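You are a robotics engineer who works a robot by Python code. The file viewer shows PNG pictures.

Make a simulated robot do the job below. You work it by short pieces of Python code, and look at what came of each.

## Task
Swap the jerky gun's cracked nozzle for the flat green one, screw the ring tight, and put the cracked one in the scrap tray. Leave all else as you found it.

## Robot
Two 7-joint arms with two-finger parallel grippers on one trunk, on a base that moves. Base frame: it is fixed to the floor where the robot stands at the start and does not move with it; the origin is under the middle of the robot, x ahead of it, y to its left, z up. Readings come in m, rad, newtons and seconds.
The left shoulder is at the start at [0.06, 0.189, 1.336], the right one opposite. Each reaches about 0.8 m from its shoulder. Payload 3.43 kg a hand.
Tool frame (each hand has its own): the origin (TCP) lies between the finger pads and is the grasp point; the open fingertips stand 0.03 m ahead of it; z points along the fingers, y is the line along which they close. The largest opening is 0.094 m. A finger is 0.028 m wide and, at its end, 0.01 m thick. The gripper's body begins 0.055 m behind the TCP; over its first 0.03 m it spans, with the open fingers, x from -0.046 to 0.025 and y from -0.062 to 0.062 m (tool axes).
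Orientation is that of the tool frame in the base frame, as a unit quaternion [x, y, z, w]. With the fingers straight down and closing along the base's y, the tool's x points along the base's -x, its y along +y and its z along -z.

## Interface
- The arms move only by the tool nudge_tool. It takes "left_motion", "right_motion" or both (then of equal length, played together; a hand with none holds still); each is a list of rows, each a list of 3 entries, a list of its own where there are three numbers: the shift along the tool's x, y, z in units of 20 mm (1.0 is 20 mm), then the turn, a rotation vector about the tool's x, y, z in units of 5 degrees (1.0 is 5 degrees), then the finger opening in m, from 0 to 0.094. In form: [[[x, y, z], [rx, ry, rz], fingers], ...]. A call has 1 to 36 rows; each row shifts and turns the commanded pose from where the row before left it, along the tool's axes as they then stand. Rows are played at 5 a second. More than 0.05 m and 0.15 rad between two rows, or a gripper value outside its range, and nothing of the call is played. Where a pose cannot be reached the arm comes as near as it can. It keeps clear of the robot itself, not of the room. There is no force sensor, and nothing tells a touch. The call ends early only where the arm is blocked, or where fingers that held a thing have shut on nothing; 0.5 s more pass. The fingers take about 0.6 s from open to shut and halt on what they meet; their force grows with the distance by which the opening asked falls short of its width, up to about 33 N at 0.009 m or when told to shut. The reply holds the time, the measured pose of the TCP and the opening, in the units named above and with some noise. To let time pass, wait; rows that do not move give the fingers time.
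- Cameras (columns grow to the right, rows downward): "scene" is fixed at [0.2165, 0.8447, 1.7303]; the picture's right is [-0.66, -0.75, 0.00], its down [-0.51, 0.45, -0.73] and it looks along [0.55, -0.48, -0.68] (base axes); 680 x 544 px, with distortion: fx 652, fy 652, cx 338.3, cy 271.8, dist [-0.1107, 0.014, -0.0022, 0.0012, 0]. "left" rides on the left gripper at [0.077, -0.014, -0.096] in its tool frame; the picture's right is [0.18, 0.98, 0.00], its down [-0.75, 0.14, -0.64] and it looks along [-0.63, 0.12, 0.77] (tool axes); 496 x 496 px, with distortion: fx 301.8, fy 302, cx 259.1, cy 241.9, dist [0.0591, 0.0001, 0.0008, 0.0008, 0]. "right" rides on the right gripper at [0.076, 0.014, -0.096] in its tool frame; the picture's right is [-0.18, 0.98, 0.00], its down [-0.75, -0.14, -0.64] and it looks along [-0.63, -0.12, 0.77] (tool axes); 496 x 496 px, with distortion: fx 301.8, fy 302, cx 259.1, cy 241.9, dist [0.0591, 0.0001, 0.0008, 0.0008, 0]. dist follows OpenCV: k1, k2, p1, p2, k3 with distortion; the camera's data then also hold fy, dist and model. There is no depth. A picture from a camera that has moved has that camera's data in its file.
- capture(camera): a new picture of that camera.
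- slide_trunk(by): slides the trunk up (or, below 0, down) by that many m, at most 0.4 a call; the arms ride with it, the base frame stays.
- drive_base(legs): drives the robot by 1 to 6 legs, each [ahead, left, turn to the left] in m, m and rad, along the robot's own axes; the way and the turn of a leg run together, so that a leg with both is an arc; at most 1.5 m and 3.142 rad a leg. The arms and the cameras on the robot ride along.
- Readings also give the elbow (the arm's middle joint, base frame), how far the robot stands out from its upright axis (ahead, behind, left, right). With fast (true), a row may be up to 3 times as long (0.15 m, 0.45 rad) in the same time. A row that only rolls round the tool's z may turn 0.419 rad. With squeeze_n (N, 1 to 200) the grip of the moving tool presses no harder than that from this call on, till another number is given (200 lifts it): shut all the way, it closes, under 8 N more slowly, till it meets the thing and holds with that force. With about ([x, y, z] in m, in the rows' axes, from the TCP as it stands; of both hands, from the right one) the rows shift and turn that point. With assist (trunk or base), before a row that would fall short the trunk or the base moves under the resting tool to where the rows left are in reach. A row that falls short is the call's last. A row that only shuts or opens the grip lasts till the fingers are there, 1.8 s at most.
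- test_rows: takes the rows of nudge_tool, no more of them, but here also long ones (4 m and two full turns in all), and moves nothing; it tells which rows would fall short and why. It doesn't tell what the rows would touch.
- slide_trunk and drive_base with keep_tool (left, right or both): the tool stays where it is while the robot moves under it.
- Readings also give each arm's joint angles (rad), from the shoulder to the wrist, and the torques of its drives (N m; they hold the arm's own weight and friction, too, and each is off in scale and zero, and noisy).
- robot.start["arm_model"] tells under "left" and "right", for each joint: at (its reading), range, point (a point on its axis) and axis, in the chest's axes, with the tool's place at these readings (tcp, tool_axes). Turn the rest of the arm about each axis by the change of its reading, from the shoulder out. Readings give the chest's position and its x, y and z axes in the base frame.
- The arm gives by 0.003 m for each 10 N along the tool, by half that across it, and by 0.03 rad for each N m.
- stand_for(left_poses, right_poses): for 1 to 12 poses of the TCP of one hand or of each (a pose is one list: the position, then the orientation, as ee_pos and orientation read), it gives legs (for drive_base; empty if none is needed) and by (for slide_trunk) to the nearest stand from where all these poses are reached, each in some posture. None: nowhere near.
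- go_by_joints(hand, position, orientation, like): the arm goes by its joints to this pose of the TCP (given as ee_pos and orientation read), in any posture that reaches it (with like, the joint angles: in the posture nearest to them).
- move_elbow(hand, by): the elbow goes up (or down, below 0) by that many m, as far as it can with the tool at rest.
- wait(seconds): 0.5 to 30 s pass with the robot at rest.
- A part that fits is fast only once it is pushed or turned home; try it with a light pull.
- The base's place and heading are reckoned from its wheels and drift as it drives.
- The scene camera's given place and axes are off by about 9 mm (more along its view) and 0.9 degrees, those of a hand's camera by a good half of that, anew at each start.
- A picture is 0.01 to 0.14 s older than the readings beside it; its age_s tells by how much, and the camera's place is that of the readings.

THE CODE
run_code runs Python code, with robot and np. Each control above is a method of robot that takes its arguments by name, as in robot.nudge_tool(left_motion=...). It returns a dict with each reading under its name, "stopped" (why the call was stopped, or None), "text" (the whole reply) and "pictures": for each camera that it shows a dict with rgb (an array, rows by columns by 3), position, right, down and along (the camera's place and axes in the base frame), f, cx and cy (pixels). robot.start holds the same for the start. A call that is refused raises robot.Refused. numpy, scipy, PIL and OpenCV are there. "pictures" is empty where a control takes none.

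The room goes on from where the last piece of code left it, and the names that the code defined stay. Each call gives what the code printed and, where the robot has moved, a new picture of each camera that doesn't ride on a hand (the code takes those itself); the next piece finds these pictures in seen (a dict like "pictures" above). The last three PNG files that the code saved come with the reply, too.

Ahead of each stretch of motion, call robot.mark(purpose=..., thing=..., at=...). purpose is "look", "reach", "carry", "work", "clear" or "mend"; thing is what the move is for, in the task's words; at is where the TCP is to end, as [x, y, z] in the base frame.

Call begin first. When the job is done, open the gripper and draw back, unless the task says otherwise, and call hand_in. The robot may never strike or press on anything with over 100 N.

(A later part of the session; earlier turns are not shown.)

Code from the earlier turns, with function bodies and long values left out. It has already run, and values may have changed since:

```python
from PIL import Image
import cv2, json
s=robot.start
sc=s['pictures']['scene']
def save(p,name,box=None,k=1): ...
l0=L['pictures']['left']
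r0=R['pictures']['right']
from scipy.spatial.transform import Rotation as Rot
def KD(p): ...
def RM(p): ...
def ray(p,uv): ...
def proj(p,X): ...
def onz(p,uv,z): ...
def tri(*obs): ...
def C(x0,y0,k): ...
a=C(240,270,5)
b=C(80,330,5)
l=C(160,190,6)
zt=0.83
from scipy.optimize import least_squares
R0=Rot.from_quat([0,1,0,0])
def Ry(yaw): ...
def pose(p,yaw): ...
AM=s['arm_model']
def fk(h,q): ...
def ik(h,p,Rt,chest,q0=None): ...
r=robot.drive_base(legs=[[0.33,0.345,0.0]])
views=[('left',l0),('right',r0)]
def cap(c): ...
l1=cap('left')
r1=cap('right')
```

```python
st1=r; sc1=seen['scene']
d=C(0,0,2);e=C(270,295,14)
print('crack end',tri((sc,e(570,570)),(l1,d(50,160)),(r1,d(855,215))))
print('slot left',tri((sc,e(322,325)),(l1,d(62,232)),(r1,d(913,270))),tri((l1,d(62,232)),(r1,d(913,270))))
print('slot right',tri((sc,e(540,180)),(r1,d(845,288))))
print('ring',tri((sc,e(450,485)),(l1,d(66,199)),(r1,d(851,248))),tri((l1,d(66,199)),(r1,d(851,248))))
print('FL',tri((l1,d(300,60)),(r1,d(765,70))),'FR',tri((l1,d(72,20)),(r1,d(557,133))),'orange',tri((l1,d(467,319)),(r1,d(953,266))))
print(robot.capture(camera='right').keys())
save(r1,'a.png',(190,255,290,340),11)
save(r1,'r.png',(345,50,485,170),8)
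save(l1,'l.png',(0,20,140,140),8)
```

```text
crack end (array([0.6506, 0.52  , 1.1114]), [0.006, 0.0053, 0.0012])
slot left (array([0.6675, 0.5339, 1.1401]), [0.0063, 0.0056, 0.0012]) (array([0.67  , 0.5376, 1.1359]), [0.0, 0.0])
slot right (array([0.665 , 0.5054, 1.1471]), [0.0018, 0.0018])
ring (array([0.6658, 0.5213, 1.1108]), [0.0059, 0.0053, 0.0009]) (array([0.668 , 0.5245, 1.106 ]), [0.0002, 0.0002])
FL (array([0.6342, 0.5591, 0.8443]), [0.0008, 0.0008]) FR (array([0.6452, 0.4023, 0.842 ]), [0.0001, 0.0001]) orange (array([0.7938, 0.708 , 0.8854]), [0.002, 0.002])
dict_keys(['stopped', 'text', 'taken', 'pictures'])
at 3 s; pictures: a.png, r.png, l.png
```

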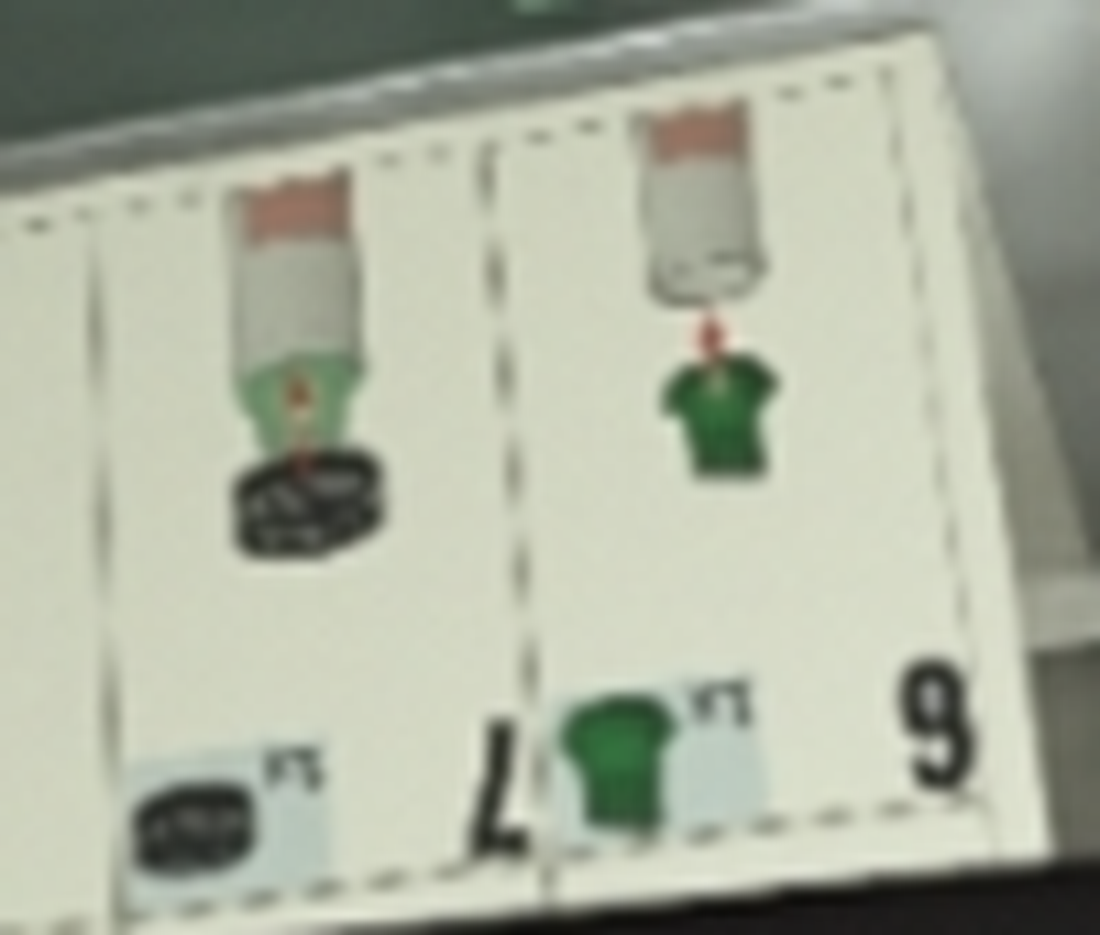

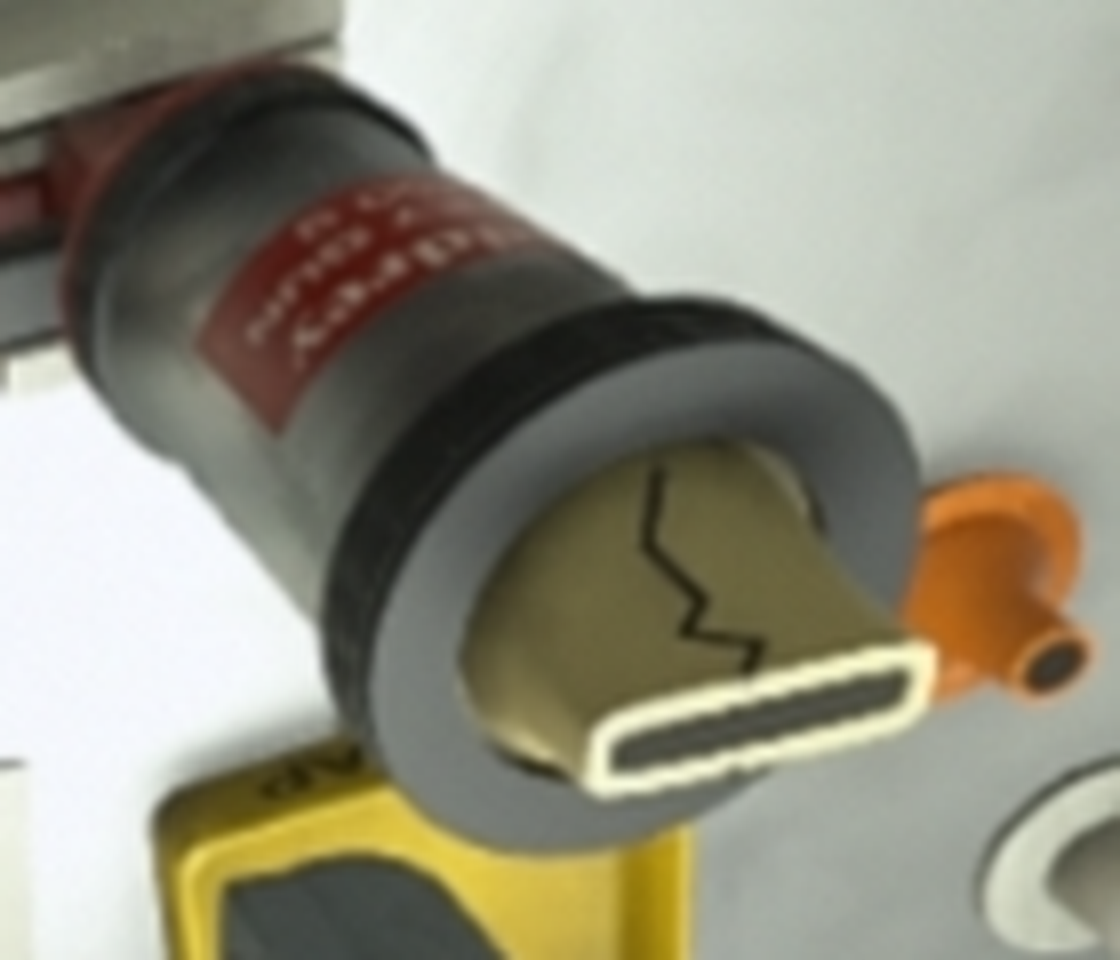

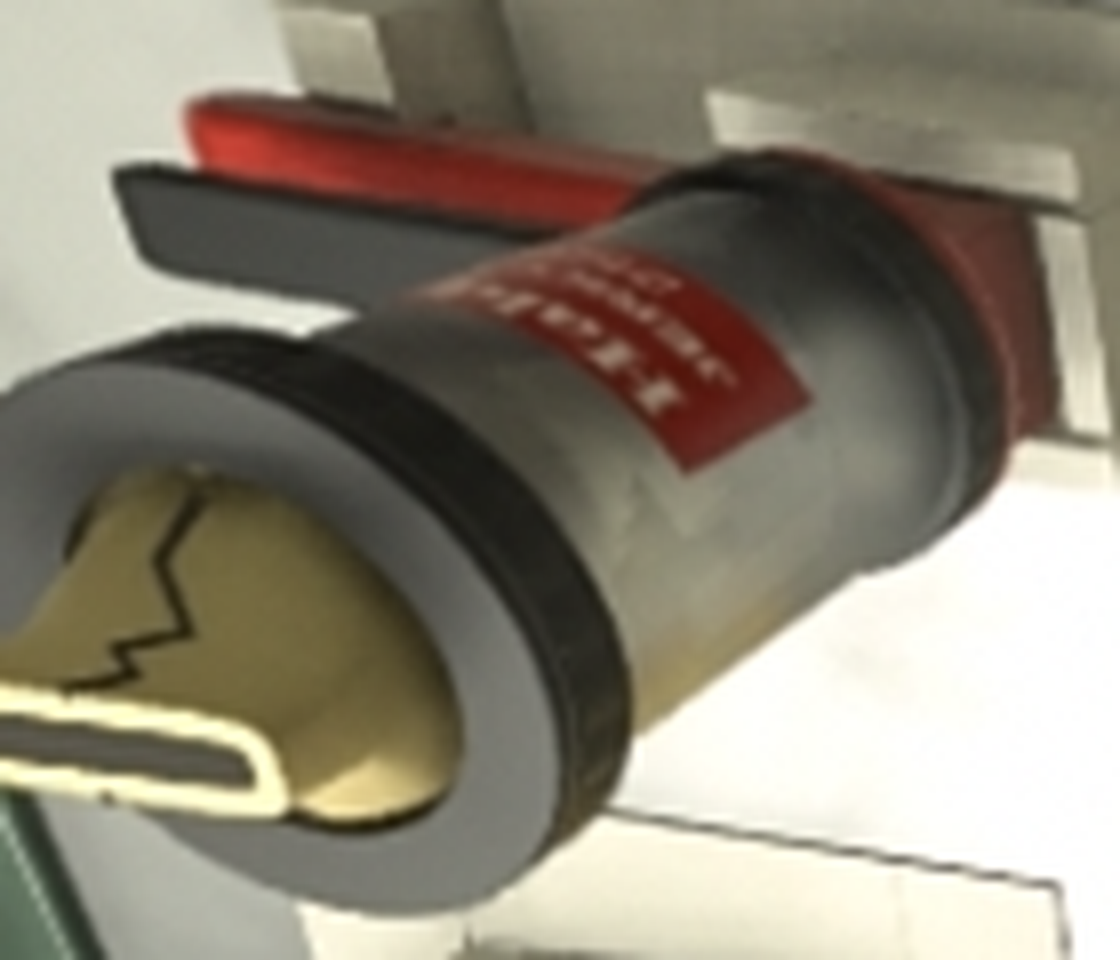

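```python
from scipy.spatial.transform import Slerp
from PIL import ImageDraw
last=st1
CMD={h:[np.array(last[h+'_ee_pos']),Rot.from_quat(last[h+'_orientation']),0.094] for h in('left','right')}
def meas(h,r=None):
    r=r or last; return np.array(r[h+'_ee_pos']),Rot.from_quat(r[h+'_orientation'])
def yawof(Rr):
    m=(Rr*R0.inv()).as_matrix(); return np.degrees(np.arctan2(m[1,0],m[0,0]))
def torows(h,poses):
    p,Rr,g=CMD[h];rows=[]
    for p2,R2,g2 in poses:
        rows.append([[float(x) for x in Rr.inv().apply(np.array(p2)-p)/0.02],[float(x) for x in (Rr.inv()*R2).as_rotvec(degrees=True)/5],float(np.clip(g2,0,0.094))])
        p,Rr=np.array(p2),R2
    return rows
def path(h,wps,n=None,vmax=0.035,wmax=7.5,rnd=0.04):
    # wps: (pos,yaw,gap); corners rounded, eased at both ends
    p,Rr,g=CMD[h];y0=yawof(Rr);y0+=360*round((YAW[h]-y0)/360)
    tilt=(Rr*Ry(y0).inv()).as_rotvec()
    W=np.array([np.r_[p,y0,g]]+[np.r_[w[0],w[1],w[2]] for w in wps])
    seg=np.maximum(np.maximum(np.linalg.norm(np.diff(W[:,:3],axis=0),axis=1)/vmax,abs(np.diff(W[:,3]))/wmax),1e-3)
    S=np.r_[0,np.cumsum(seg)];N=600;ss=np.linspace(0,S[-1],N)
    D=np.stack([np.interp(ss,S,W[:,i]) for i in range(5)],1)
    k=min(int(rnd/vmax/S[-1]*N),N//4) if len(wps)>1 else 0
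    if k>0:
        Dp=np.vstack([2*D[0]-D[k:0:-1],D,2*D[-1]-D[-2:-k-2:-1]]);ker=np.hanning(2*k+1);ker/=ker.sum()
        D=np.stack([np.convolve(Dp[:,i],ker,'valid') for i in range(5)],1)
    n=n or int(np.ceil(S[-1]))+2
    v=np.ones(n)
    if n>=4: v[[0,-1]]=.35;v[[1,-2]]=.75
    t=np.cumsum(v)/v.sum()
    out=[]
    for x in t:
        w=[np.interp(x*S[-1],ss,D[:,i]) for i in range(5)]
        out.append((np.array(w[:3]),Rot.from_rotvec(tilt*(1-x))*Ry(w[3]),w[4]))
    return out
YAW={'left':0,'right':0}
def show(h,r=None):
    r=r or last;p,Rr=meas(h,r)
    print(h,'t',r['time_s'],'stop',r['stopped'],'pos',p,'err',(p-CMD[h][0])*1000,'yaw',round(yawof(Rr),2),'cmd',round(YAW[h],2),'z',Rr.apply([0,0,1]),'gap',r[h+'_finger_gap'],'\n  q',r[h+'_joint angles'],'tau',r[h+'_joint torques'],'chest',r['chest position'])
def play(left=None,right=None,test=False,**kw):
    global last
    PP={h:list(x) for h,x in(('left',left),('right',right)) if x}
    n=max(len(x) for x in PP.values())
    for h in PP: PP[h]+=[PP[h][-1]]*(n-len(PP[h]))
    args={h+'_motion':torows(h,x) for h,x in PP.items()}
    if test:
        print(n,robot.test_rows(**args)['text']);return
    last=robot.nudge_tool(**args,**kw)
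    for h,x in PP.items():
        for _,Rr,_ in x:
            y=yawof(Rr);YAW[h]=y+360*round((YAW[h]-y)/360)
        CMD[h]=[np.array(x[-1][0]),x[-1][1],x[-1][2]];show(h)
    if last['stopped']: print(last['text'])
    return last
def overlay(p,name,curves,box=(0,0,496,496),k=2,pts=None):
    im=Image.fromarray(np.asarray(p['rgb']).astype(np.uint8)).crop(box);im=im.resize((im.width*k,im.height*k),Image.BICUBIC);dr=ImageDraw.Draw(im)
    T=lambda uv:(np.array(uv)-box[:2]+.5)*k-.5
    for c in curves: dr.line([tuple(x) for x in T(proj(p,c))],fill=(255,0,255),width=1)
    if pts is not None:
        for x in T(pts): dr.ellipse([x[0]-1.5,x[1]-1.5,x[0]+1.5,x[1]+1.5],fill=(0,255,255))
    im.save(name)
def circ(c,rad,n=60):
    t=np.linspace(0,2*np.pi,n);return np.array(c)+rad*np.c_[np.cos(t),np.sin(t),0*t]
def fingers(h,r=None):
    r=r or last;p,Rr=meas(h,r);g=r[h+'_finger_gap']/2
    return [p+Rr.apply([[-.014,sg*g,-.03],[-.014,sg*g,.03],[.014,sg*g,.03],[.014,sg*(g+.01),.03],[.014,sg*g,.03],[.014,sg*g,-.03]]) for sg in(1,-1)]
G=np.array([0.668,0.5245,1.106])
overlay(r1,'r.png',fingers('right')+[circ(G,.028),circ(G-[0,0,.018],.028)],(60,60,496,380),3)
overlay(l1,'l.png',fingers('left')+[circ(G,.028),circ(G-[0,0,.018],.028)],(0,40,460,360),3)
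overlay(sc1,'a.png',fingers('left')+fingers('right')+[circ(G,.028),circ(G-[0,0,.018],.028)],(50,130,450,400),3)
pp=path('right',[([.668,.5245,1.195],-112,.094)])
play(right=pp,test=True)
```

```text
17 every row is in reach
at 3 s; pictures: scene, r.png, l.png, a.png
```

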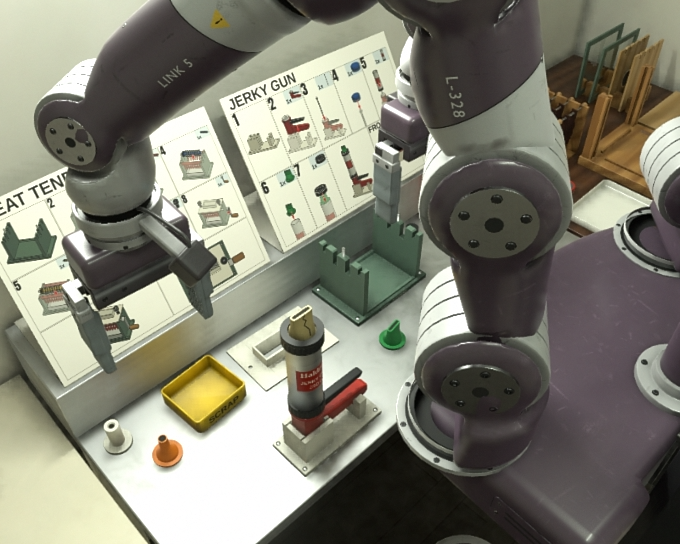

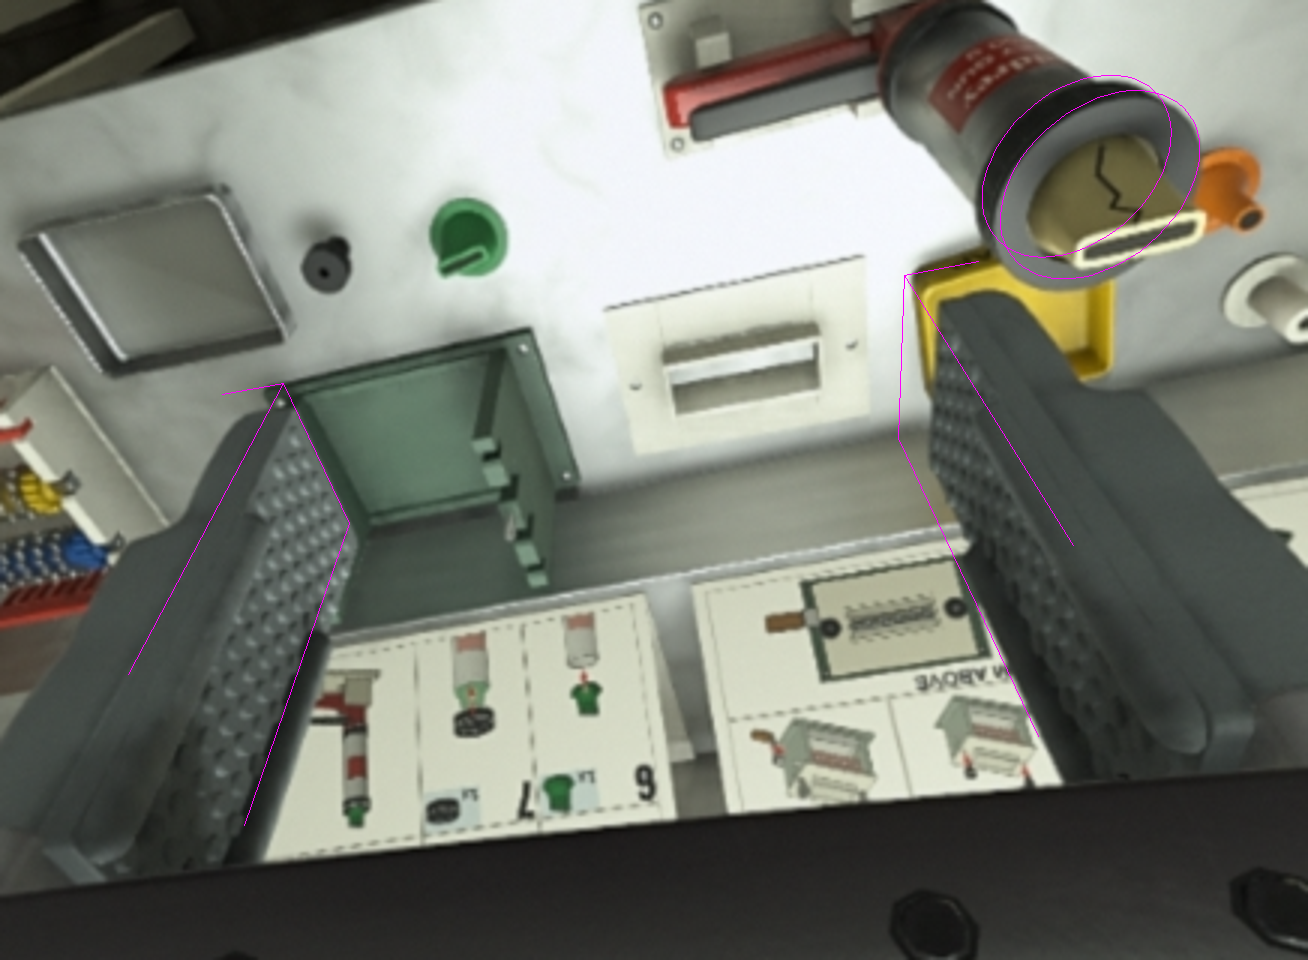

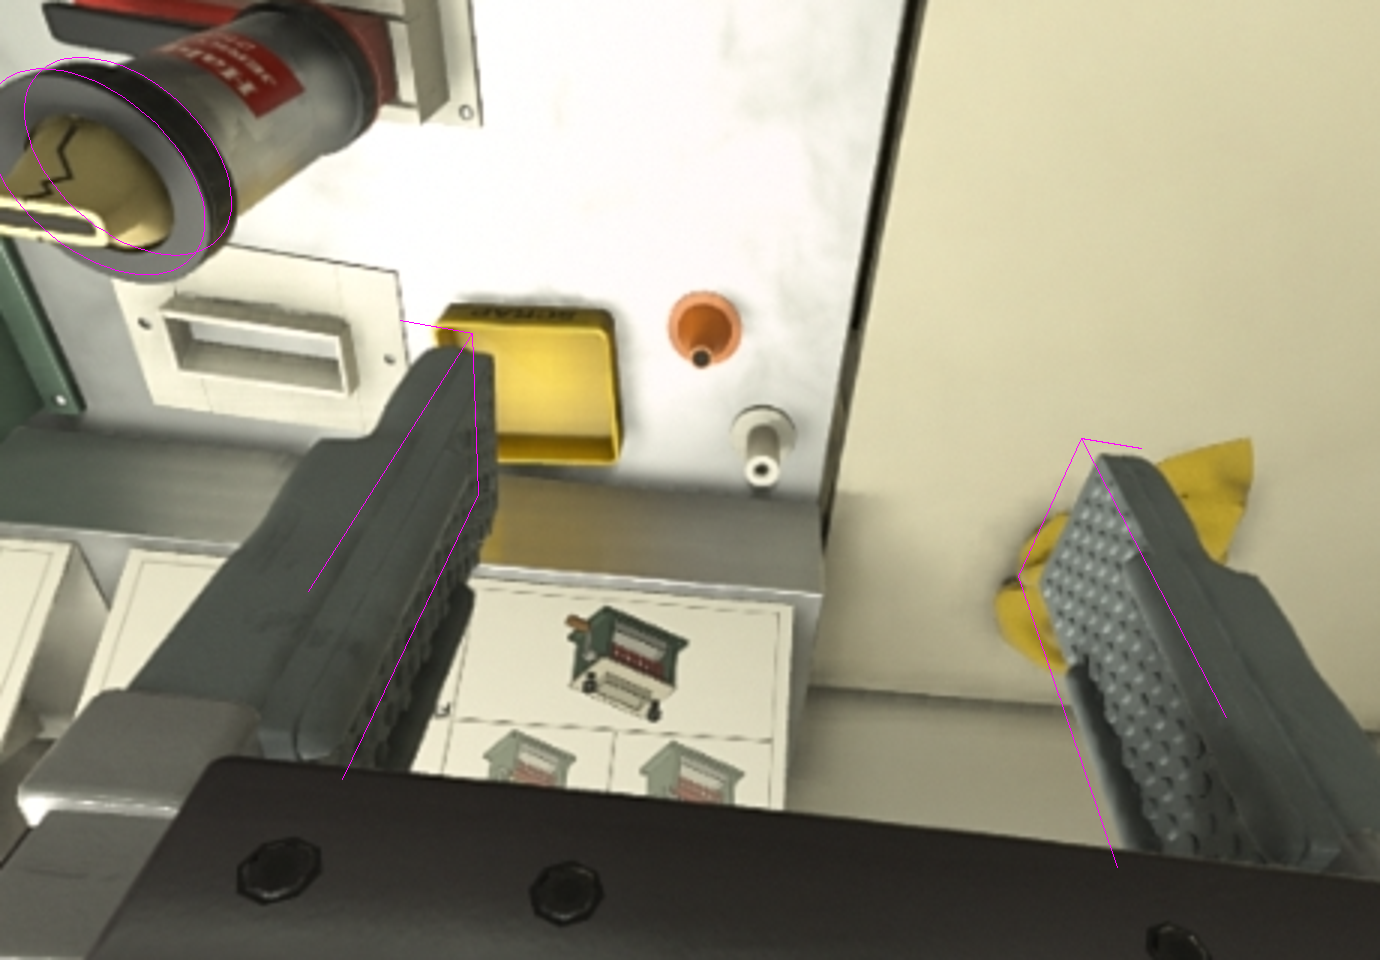

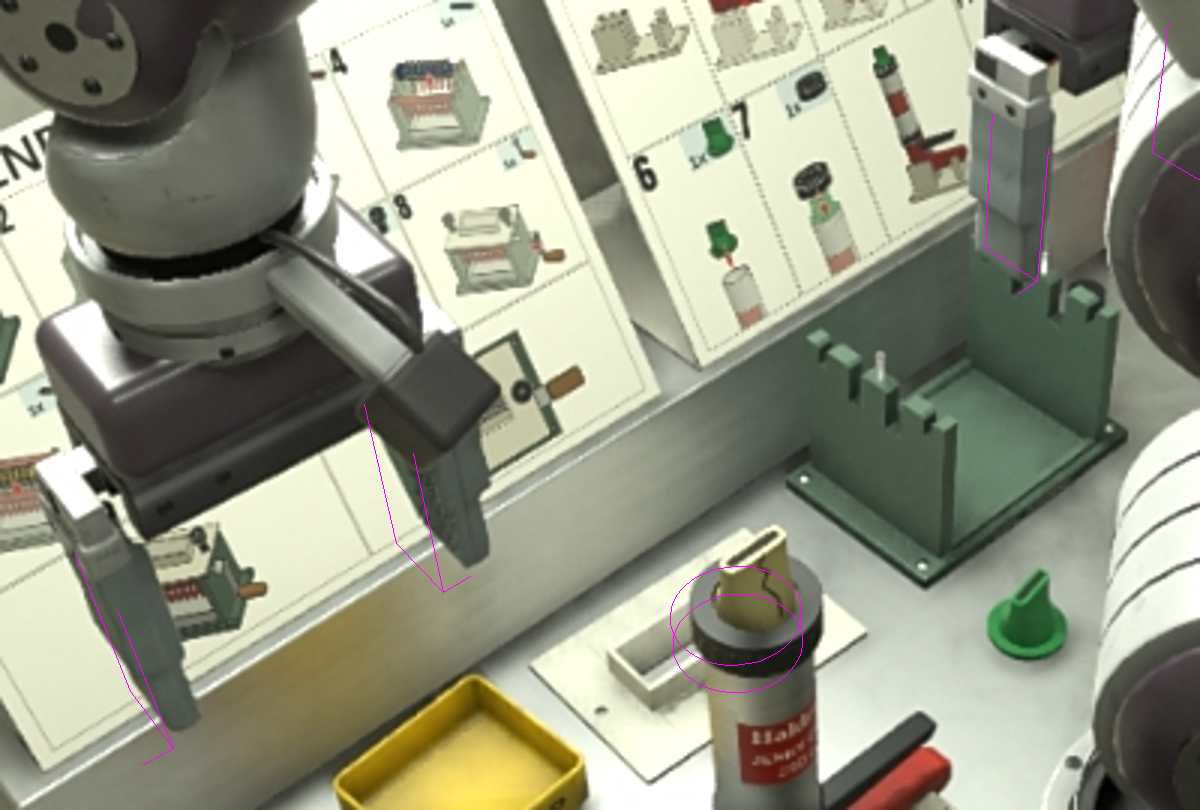

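```python
robot.mark(purpose='reach',thing='ring',at=[0.667,0.521,1.12])
VW={'l1':('left',l1,st1),'r1':('right',r1,st1)}
def snap(name,c,n=4):
    ps=[robot.capture(camera=c)['pictures'][c] for _ in range(n)]
    p=dict(ps[-1]);p['rgb']=np.mean([np.asarray(x['rgb'],float) for x in ps],0)
    for k in('position','right','down','along'): p[k]=np.mean([x[k] for x in ps],0)
    p['sd']=np.std([x['position'] for x in ps],0)
    VW[name]=(c,p,last);return p
l1=snap('l1','left',8);r1=snap('r1','right',8);sc1=snap('s1','scene');print(l1['sd'],r1['sd'])
play(right=path('right',[([.667,.521,1.19],-112,.094)]))
r2=snap('r2','right',8);l2=snap('l2','left',8);sc2=snap('s2','scene')
overlay(r2,'r.png',fingers('right')+[circ(G,.028),circ(G-[0,0,.018],.028)],k=2)
save(l2,'l.png',None,2)
```

```text
[0. 0. 0.] [0. 0. 0.]
right t 7.3 stop None pos [0.6693 0.5223 1.1914] err [2.3 1.3 1.4] yaw -111.92 cmd -112.0 z [-0.005  -0.0034 -1.    ] gap 0.094 
  q [-0.918, 0.569, 0.281, 1.443, 0.003, 0.852, 2.873] tau [0.2, -17.66, -9.66, -4.26, 0.06, -0.13, 0.01] chest [0.3357, 0.3486, 1.3361]
at 7 s; pictures: scene, r.png, l.png
```

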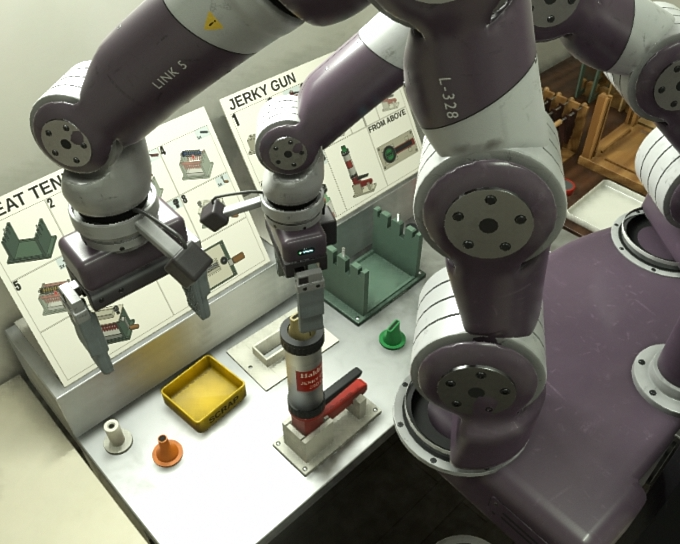

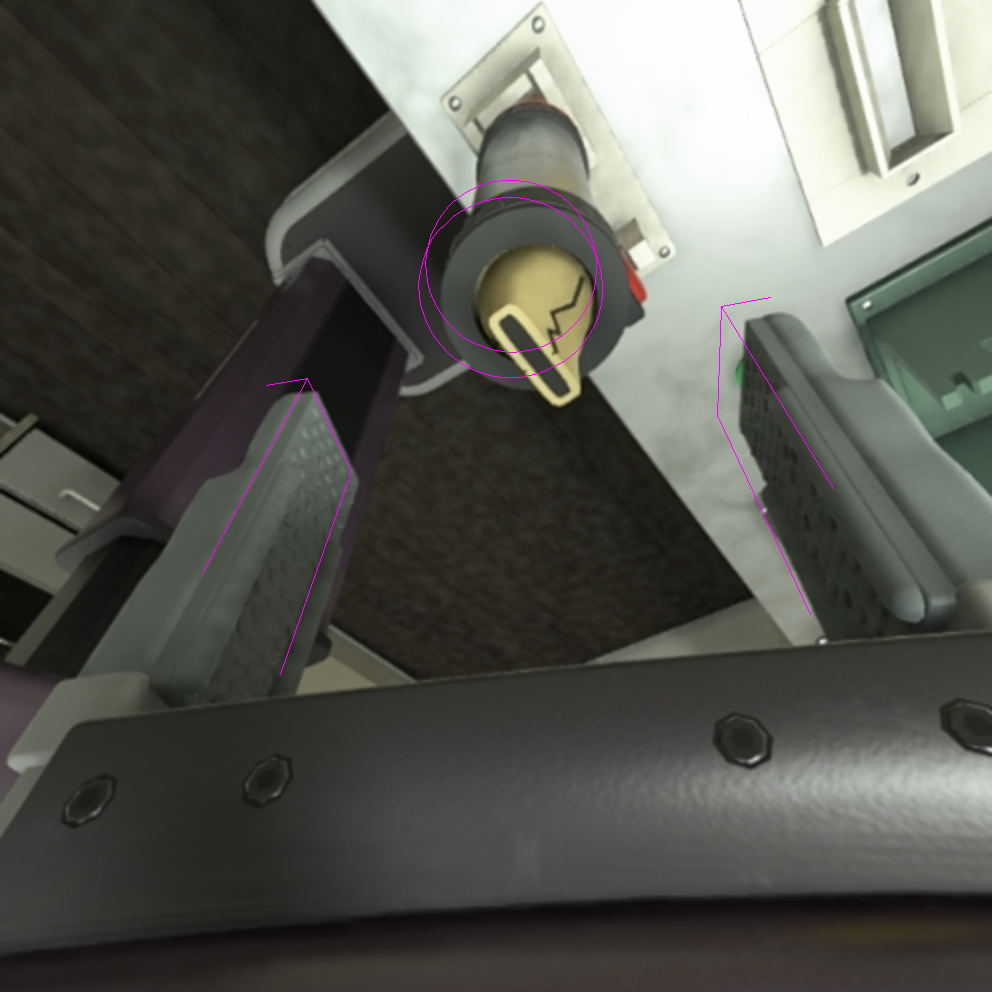

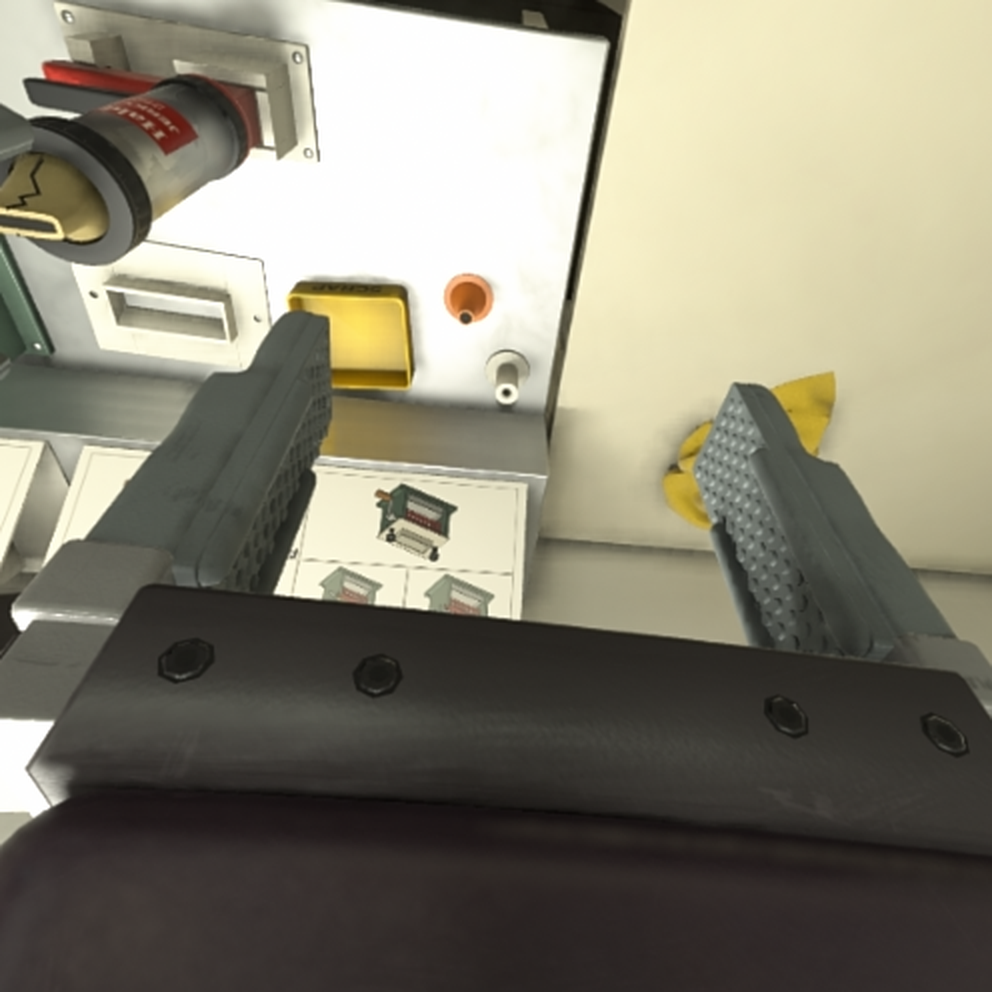

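```python
from scipy.ndimage import map_coordinates, gaussian_filter
def edges(p,uv,w=3,thr=4,closed=True):
    im=np.asarray(p['rgb'],float);uv=np.array(uv)
    t=np.gradient(uv,axis=0);nrm=np.c_[t[:,1],-t[:,0]];nrm/=np.linalg.norm(nrm,axis=1)[:,None]
    sv=np.arange(-w,w+.01,.1);out=[]
    for x,nn in zip(uv,nrm):
        Q=x+sv[:,None]*nn
        if Q.min()<2 or Q[:,0].max()>im.shape[1]-3 or Q[:,1].max()>im.shape[0]-3: continue
        f=lambda Q:np.stack([map_coordinates(im[...,c],[Q[:,1],Q[:,0]],order=1) for c in range(3)],1)
        g=np.linalg.norm(f(Q+.7*nn)-f(Q-.7*nn),axis=1);g=gaussian_filter(g,3);i=g.argmax()
        if 0<i<len(sv)-1 and g[i]>thr: out.append(Q[i])
    return np.array(out)
def rays(p,uv):
    K,D=KD(p);x=cv2.undistortPointsIter(np.array(uv,float).reshape(-1,1,2),K,D,None,None,(3,30,1e-9))[:,0]
    return np.c_[x,np.ones(len(x))]@RM(p)
def onzs(p,uv,z):
    dd=rays(p,uv);o=p['position'];return o+dd*((z-o[2])/dd[:,2])[:,None]
def fitc(p,uv,z,r=None):
    X=onzs(p,uv,z)[:,:2]
    o=least_squares(lambda v:(np.linalg.norm(X-v[:2],axis=1)-(r or v[2]))*1000,np.r_[X.mean(0),.02],loss='cauchy',f_scale=.25)
    return np.r_[o.x[:2],z],(r or o.x[2]),o.fun
def track(p,seed,z,w=2,thr=8):
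    c,rad,_=fitc(p,seed,z)
    for _ in range(2):
        E=edges(p,proj(p,circ(c,rad,90)),w,thr);c,rad,res=fitc(p,E,z)
    return c,rad,E[abs(res)<.5]
rr=C(345,50,8);ll=C(0,20,8)
seeds={'r1':[rr(370,680),rr(550,855),rr(720,338),rr(915,520),rr(480,440)],'l1':[ll(140,360),ll(400,470),ll(560,780),ll(400,915),ll(220,850)],
'r2':[d(442,297),d(535,206),d(627,295),d(505,383),d(600,362)],'s1':[e(143,490),e(450,718),e(757,480),e(260,310),e(640,300)]}
RE={}
for k in seeds:
    c,rad,E=track(VW[k][1],seeds[k],1.106);RE[k]=E;print(k,c,rad,len(E))
overlay(r2,'r.png',[],(205,0,350,215),5,RE['r2'])
im=Image.new('RGB',(1280,1120))
for i,(p,bx) in enumerate([(r1,(130,180,210,250)),(r1,(345,150,425,220)),(l1,(115,150,195,220)),(l1,(325,180,405,250))]):
    im.paste(Image.fromarray((255*(p['rgb']/255)**.7).astype(np.uint8)).crop(bx).resize((640,560),Image.BICUBIC),(640*(i%2),560*(i//2)))
im.save('a.png')
```

```text
r1 [0.6709 0.5241 1.106 ] 0.029343631014899795 75
l1 [0.6703 0.5245 1.106 ] 0.02870232700338365 58
r2 [0.6724 0.5175 1.106 ] 0.029208511782915506 73
s1 [0.6701 0.5121 1.106 ] 0.02857775700223704 66
at 7 s; pictures: r.png, a.png
```

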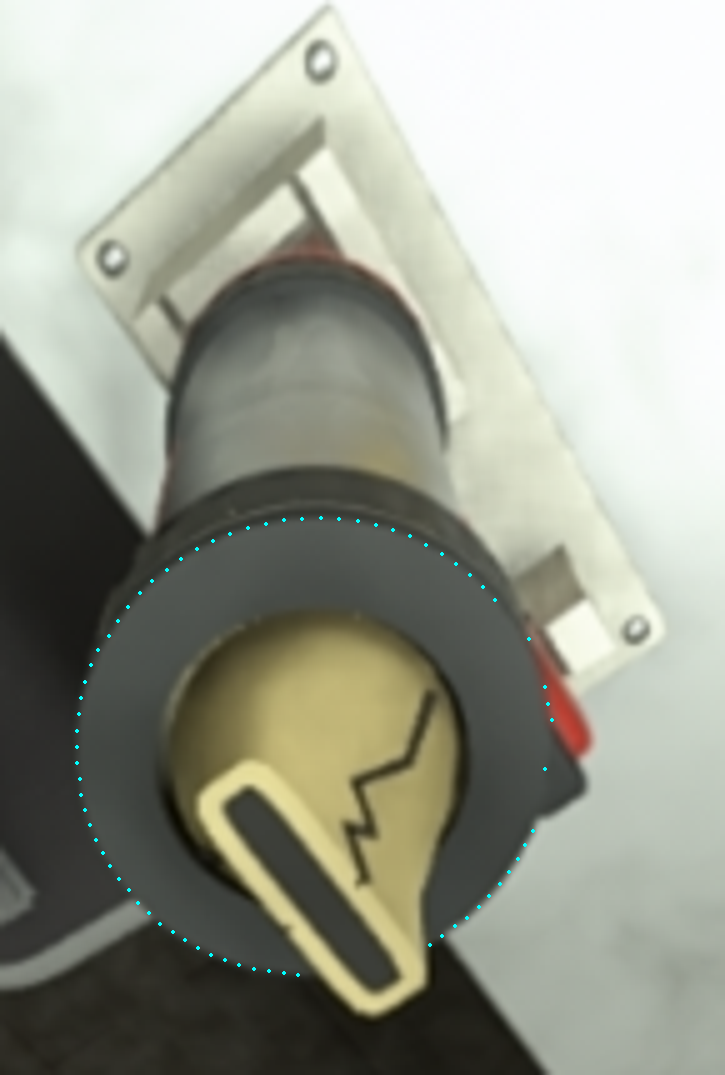

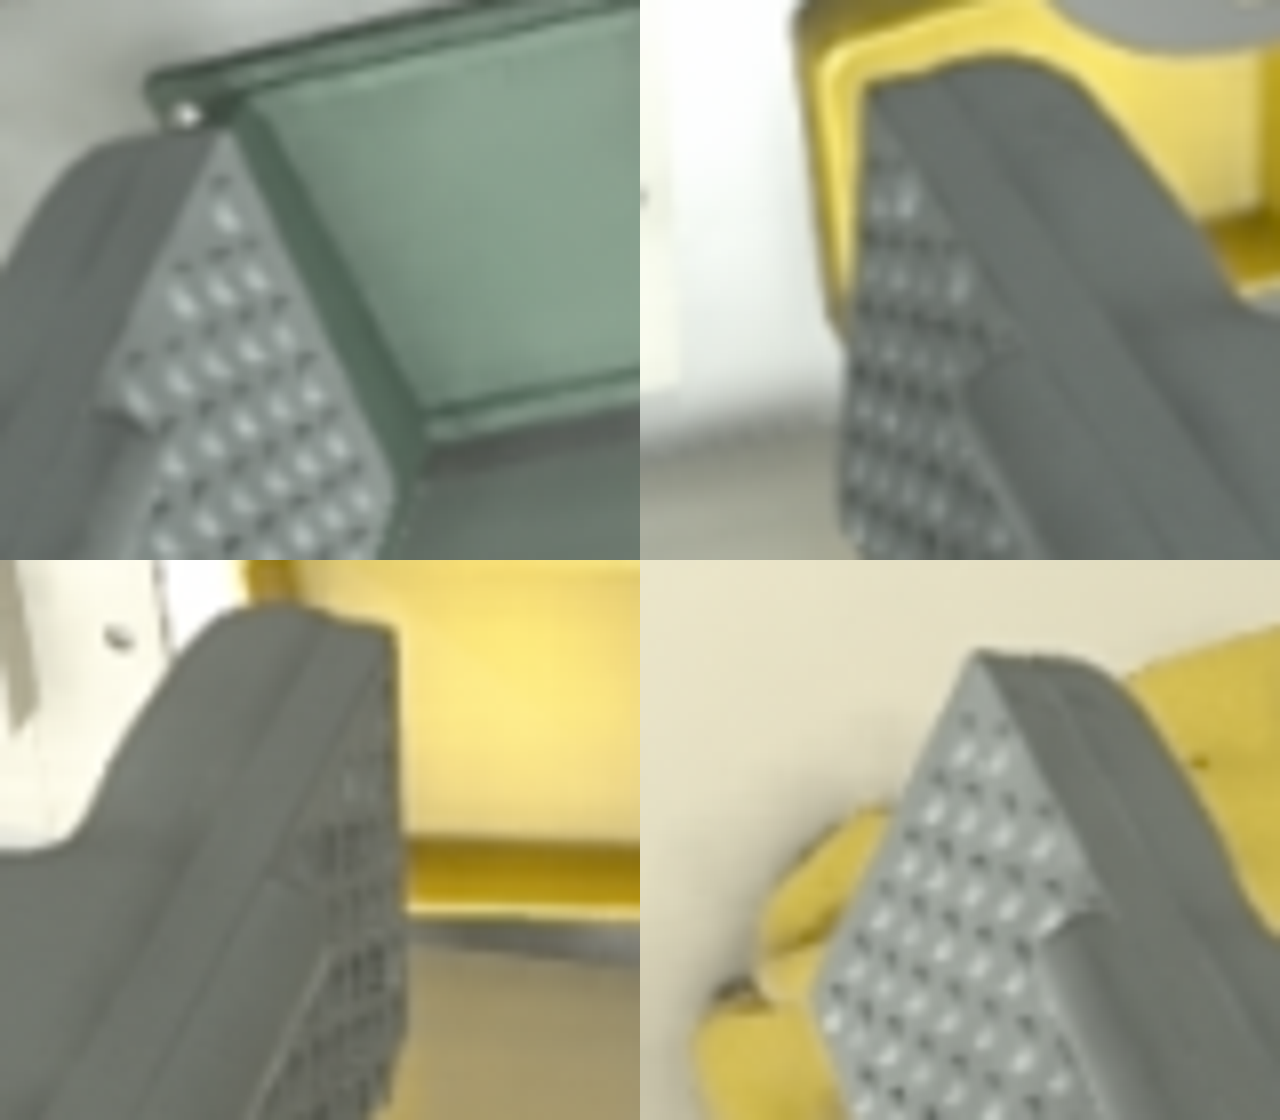

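```python
f2=C(205,0,5)
OBS={'r1':dict(FL=d(765,70),FR=d(557,133),BR=d(571,216),hR=d(543,377),hL=d(688,350),t1=d(469,352),t2=d(498,437),t3=C(130,180,8)(185,114),orange=rr(1056,662),slot=rr(762,721),g=d(433,278.5),gt=d(429,294)),
'r2':dict(FL=f2(113,258),BL=f2(320,60),BR=f2(636,628),hR=d(912,179),t1=d(867,305),slot=f2(312,888)),
'l1':dict(FL=d(300,60),FR=d(72,20),BL=d(310,155),hR=d(96,296),hL=d(260,319),t2=d(39,347),orange=d(467,319),white=d(507,393)),
's1':dict(FR=a(676,698),FL=a(323,994),BL=a(190,866),t1=a(588,242),t2=a(390,98),t3=a(898,13),hL=a(52,485),white=b(156,480),orange=b(412,543),slot=e(432,252),g=C(365,305,16)(438,543),gt=C(365,305,16)(453,323))}
FO={'right':dict(n=[C(130,180,8)(228,124),C(345,150,8)(222,82)],f=[C(130,180,8)(398,483),C(345,150,8)(198,520)],s1=[d(267,780),d(743,739)],s2=[d(89,800),None]),
'left':dict(n=[C(115,150,8)(398,68),C(325,180,8)(335,88)],f=[C(115,150,8)(411,475),C(325,180,8)(174,425)],s1=[d(377,675),d(786,716)],s2=[d(186,661),d(945,734)])}
MNT={}
def mounts():
    for h in('left','right'):
        ts=[];Rs=[]
        for c,p,r in VW.values():
            if c==h:
                t,Rr=meas(h,r);ts.append(Rr.inv().apply(p['position']-t));Rs.append((Rr.inv()*Rot.from_matrix(RM(p).T)).as_quat())
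        MNT[h]=(np.mean(ts,0),Rot.from_quat(Rs).mean());print(h,np.mean(ts,0),np.std(ts,0))
VW['l0']=('left',l0,s);VW['r0']=('right',r0,s);mounts()
def toolof(c,p):
    Rt=Rot.from_matrix(RM(p).T)*MNT[c][1].inv();return p['position']-Rt.apply(MNT[c][0]),Rt
def adj(p,x):
    q=dict(p);M=RM(p);q['position']=p['position']+M.T@x[:3];M2=(M.T@Rot.from_rotvec(x[3:]).as_matrix()).T
    q['right'],q['down'],q['along']=M2;return q
def intool(h):
    q=dict(l0);q['position']=MNT[h][0];q['right'],q['down'],q['along']=MNT[h][1].as_matrix().T;return q
def BA(extra=None,xv={},verbose=True):
    names=sorted({n for o in OBS.values() for n in o if sum(n in o2 for o2 in OBS.values())>1})
    V={c:np.zeros(6) for c in('left','right','scene')}
    for n in names: V['p'+n]=tri(*[(VW[k][1],o[n]) for k,o in OBS.items() if n in o])[0]
    ks=sorted(set(OBS)|set(RE))
    for k in ks: V['v'+k]=np.zeros(6)
    V['ring']=np.r_[G,.029];V['fing']=np.array([.0125,.0475,.03]);V['scr']=np.array([.025,.025,.047,-.063]);V.update(xv)
    keys=list(V);ix=np.cumsum([0]+[len(V[k]) for k in keys])
    un=lambda x:{k:x[ix[i]:ix[i+1]] for i,k in enumerate(keys)}
    def f(x,rep=False):
        v=un(x);R_={}
        for c,sg in(('left',.55),('right',.55),('scene',1.3)): R_[c]=v[c]/(sg*np.array([.005,.005,.008,.009,.009,.009]))
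        for k in ks:
            c,p,_=VW[k];q=adj(p,v[c]+v['v'+k]);R_['v'+k]=v['v'+k]/np.array([.0005]*3+[.0015]*3)
            ns=[n for n in OBS.get(k,{}) if n in names]
            if ns: R_['o'+k]=(proj(q,[v['p'+n] for n in ns])-np.array([OBS[k][n] for n in ns])).ravel()/.4
            if k in RE:
                X=onzs(q,RE[k][::3],v['ring'][2]);R_['e'+k]=(np.linalg.norm(X[:,:2]-v['ring'][:2],axis=1)-v['ring'][3])*q['f']/np.linalg.norm(G-q['position'])/.6
        for h in FO:
            q=adj(intool(h),v[h]);w,g,z=v['fing'];xs,y1,y2,zs=v['scr'];rs=[]
            for n,(X,sg) in dict(n=([w,g,z],.5),f=([-w,g,z],1.2),s1=([xs,y1,zs],1.),s2=([xs,y2,zs],1.)).items():
                for sn,uv in zip((-1,1),FO[h][n]):
                    if uv is not None: rs+=list((proj(q,np.array(X)*[1,sn,1])[0]-uv)/sg)
            R_['f'+h]=np.array(rs)
        R_['fp']=np.r_[(v['fing']-[.013,.0473,.03])/[.001,.0007,.0007],(v['scr'][0]-.025)/.003]
        if extra: R_.update(extra(v))
        return R_ if rep else np.concatenate(list(R_.values()))
    o=least_squares(f,np.concatenate([V[k] for k in keys]),x_scale=1e-3,loss='soft_l1',f_scale=2,max_nfev=30)
    v=un(o.x);sd=un(np.sqrt(np.diag(np.linalg.inv(o.jac.T@o.jac))))
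    if verbose:
        for k in keys:
            if k[0]!='v': print(k,v[k],sd[k]*1000)
        print({k:round(float(np.sqrt(np.mean(x**2))),2) for k,x in f(o.x,True).items()})
    return v
CAL=BA()
```

```text
left [ 0.0766 -0.014  -0.0975] [0.0005 0.0006 0.0004]
right [ 0.0752  0.0147 -0.0951] [0.0001 0.0002 0.0008]
left [-0.0028 -0.0023 -0.0021 -0.008  -0.      0.009 ] [0.3412 0.5613 1.0125 2.0911 2.1262 1.7476]
right [-0.0026 -0.0041  0.0031 -0.0028 -0.005  -0.0042] [0.2569 0.5341 0.9648 1.6711 1.759  1.6147]
scene [ 0.002   0.0059 -0.02    0.001  -0.0079 -0.0051] [1.6611 2.2338 3.3542 2.9416 2.3472 2.6291]
pBL [0.6993 0.56   0.8315] [0.8117 0.8119 2.7547]
pBR [0.7102 0.4005 0.8294] [0.8834 1.0441 3.1436]
pFL [0.6357 0.5558 0.8306] [0.7379 0.7357 2.5395]
pFR [0.646  0.397  0.8308] [0.8419 1.0205 2.8945]
pg [0.7413 0.2658 0.831 ] [1.6973 1.8469 4.1346]
pgt [0.7402 0.2672 0.8703] [1.667  1.7774 3.8408]
phL [0.8601 0.502  0.8272] [1.6733 0.9665 3.3171]
phR [0.8659 0.3517 0.8254] [1.5773 1.4622 3.5235]
porange [0.7981 0.707  0.8736] [1.2774 1.0752 2.7715]
pslot [0.6698 0.5205 1.1326] [0.4806 0.5057 1.1414]
pt1 [0.8206 0.2813 0.8328] [1.4094 1.6955 3.362 ]
pt2 [0.9277 0.2901 0.8354] [2.3943 1.9419 3.9982]
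pt3 [0.8309 0.1021 0.8349] [3.7482 4.4453 6.901 ]
pwhite [0.8762 0.7581 0.8662] [3.9622 1.3362 5.9458]
ring [0.6697 0.5198 1.1014 0.0293] [0.467  0.4806 1.161  0.1161]
fing [0.0136 0.0476 0.0297] [0.205  0.2962 0.6956]
scr [ 0.0243  0.0215  0.0391 -0.064 ] [0.7449 0.2973 0.5476 0.9538]
{'left': 1.15, 'right': 0.97, 'scene': 0.94, 'vl1': 0.3, 'ol1': 0.43, 'el1': 0.27, 'vr1': 0.34, 'or1': 0.41, 'er1': 0.2, 'vr2': 0.36, 'or2': 0.34, 'er2': 0.44, 'vs1': 0.06, 'os1': 0.35, 'es1': 0.22, 'fright': 0.51, 'fleft': 0.36, 'fp': 0.41}
at 7 s; pictures: none, as the robot has not moved
```

```python
G=CAL['ring'][:3].copy()
def cal(k): c,p,_=VW[k]; return adj(p,CAL[c])
def sync(h,k):
    t,Rr=toolof(h,VW[k][1]);CMD[h][0]=t;CMD[h][1]=Rr;print('sync',t,yawof(Rr),Rr.apply([0,0,1]))
sync('right','r2')
c2,rad,_=fitc(cal('r2'),RE['r2'],G[2]);print(c2,rad)
tg=np.r_[(c2[:2]+G[:2])/2,1.106]
robot.mark(purpose='reach',thing='ring',at=[float(x) for x in tg])
play(right=path('right',[(tg,-112,.074)],n=6))
r3=snap('r3','right');sc3=snap('s3','scene');l3=snap('l3','left')
print(toolof('right',r3)[0],toolof('right',r3)[1].apply([0,0,1]))
overlay(cal('r3'),'r.png',[circ(G,.0293),circ(G-[0,0,.019],.0293),circ(G,.0188)],(120,120,420,380),4)
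save(sc3,'a.png',(230,260,390,480),5)
```

```text
sync [0.6694 0.5225 1.1906] -111.96559174409883 [-0.0045 -0.0027 -1.    ]
[0.6696 0.5202 1.1014] 0.029183704281938182
right t 9.0 stop None pos [0.6704 0.5189 1.107 ] err [ 0.7522 -1.082   1.    ] yaw -111.76 cmd -112.0 z [-0.0028  0.0005 -1.    ] gap 0.0728 
  q [-0.915, 0.7, 0.363, 1.417, 0.003, 0.66, 2.869] tau [0.33, -18.89, -9.61, -3.46, -0.02, -0.12, 0.01] chest [0.3357, 0.3485, 1.3361]
[0.6715 0.5205 1.107 ] [-0.0016 -0.0006 -1.    ]
at 9 s; pictures: scene, r.png, a.png
```

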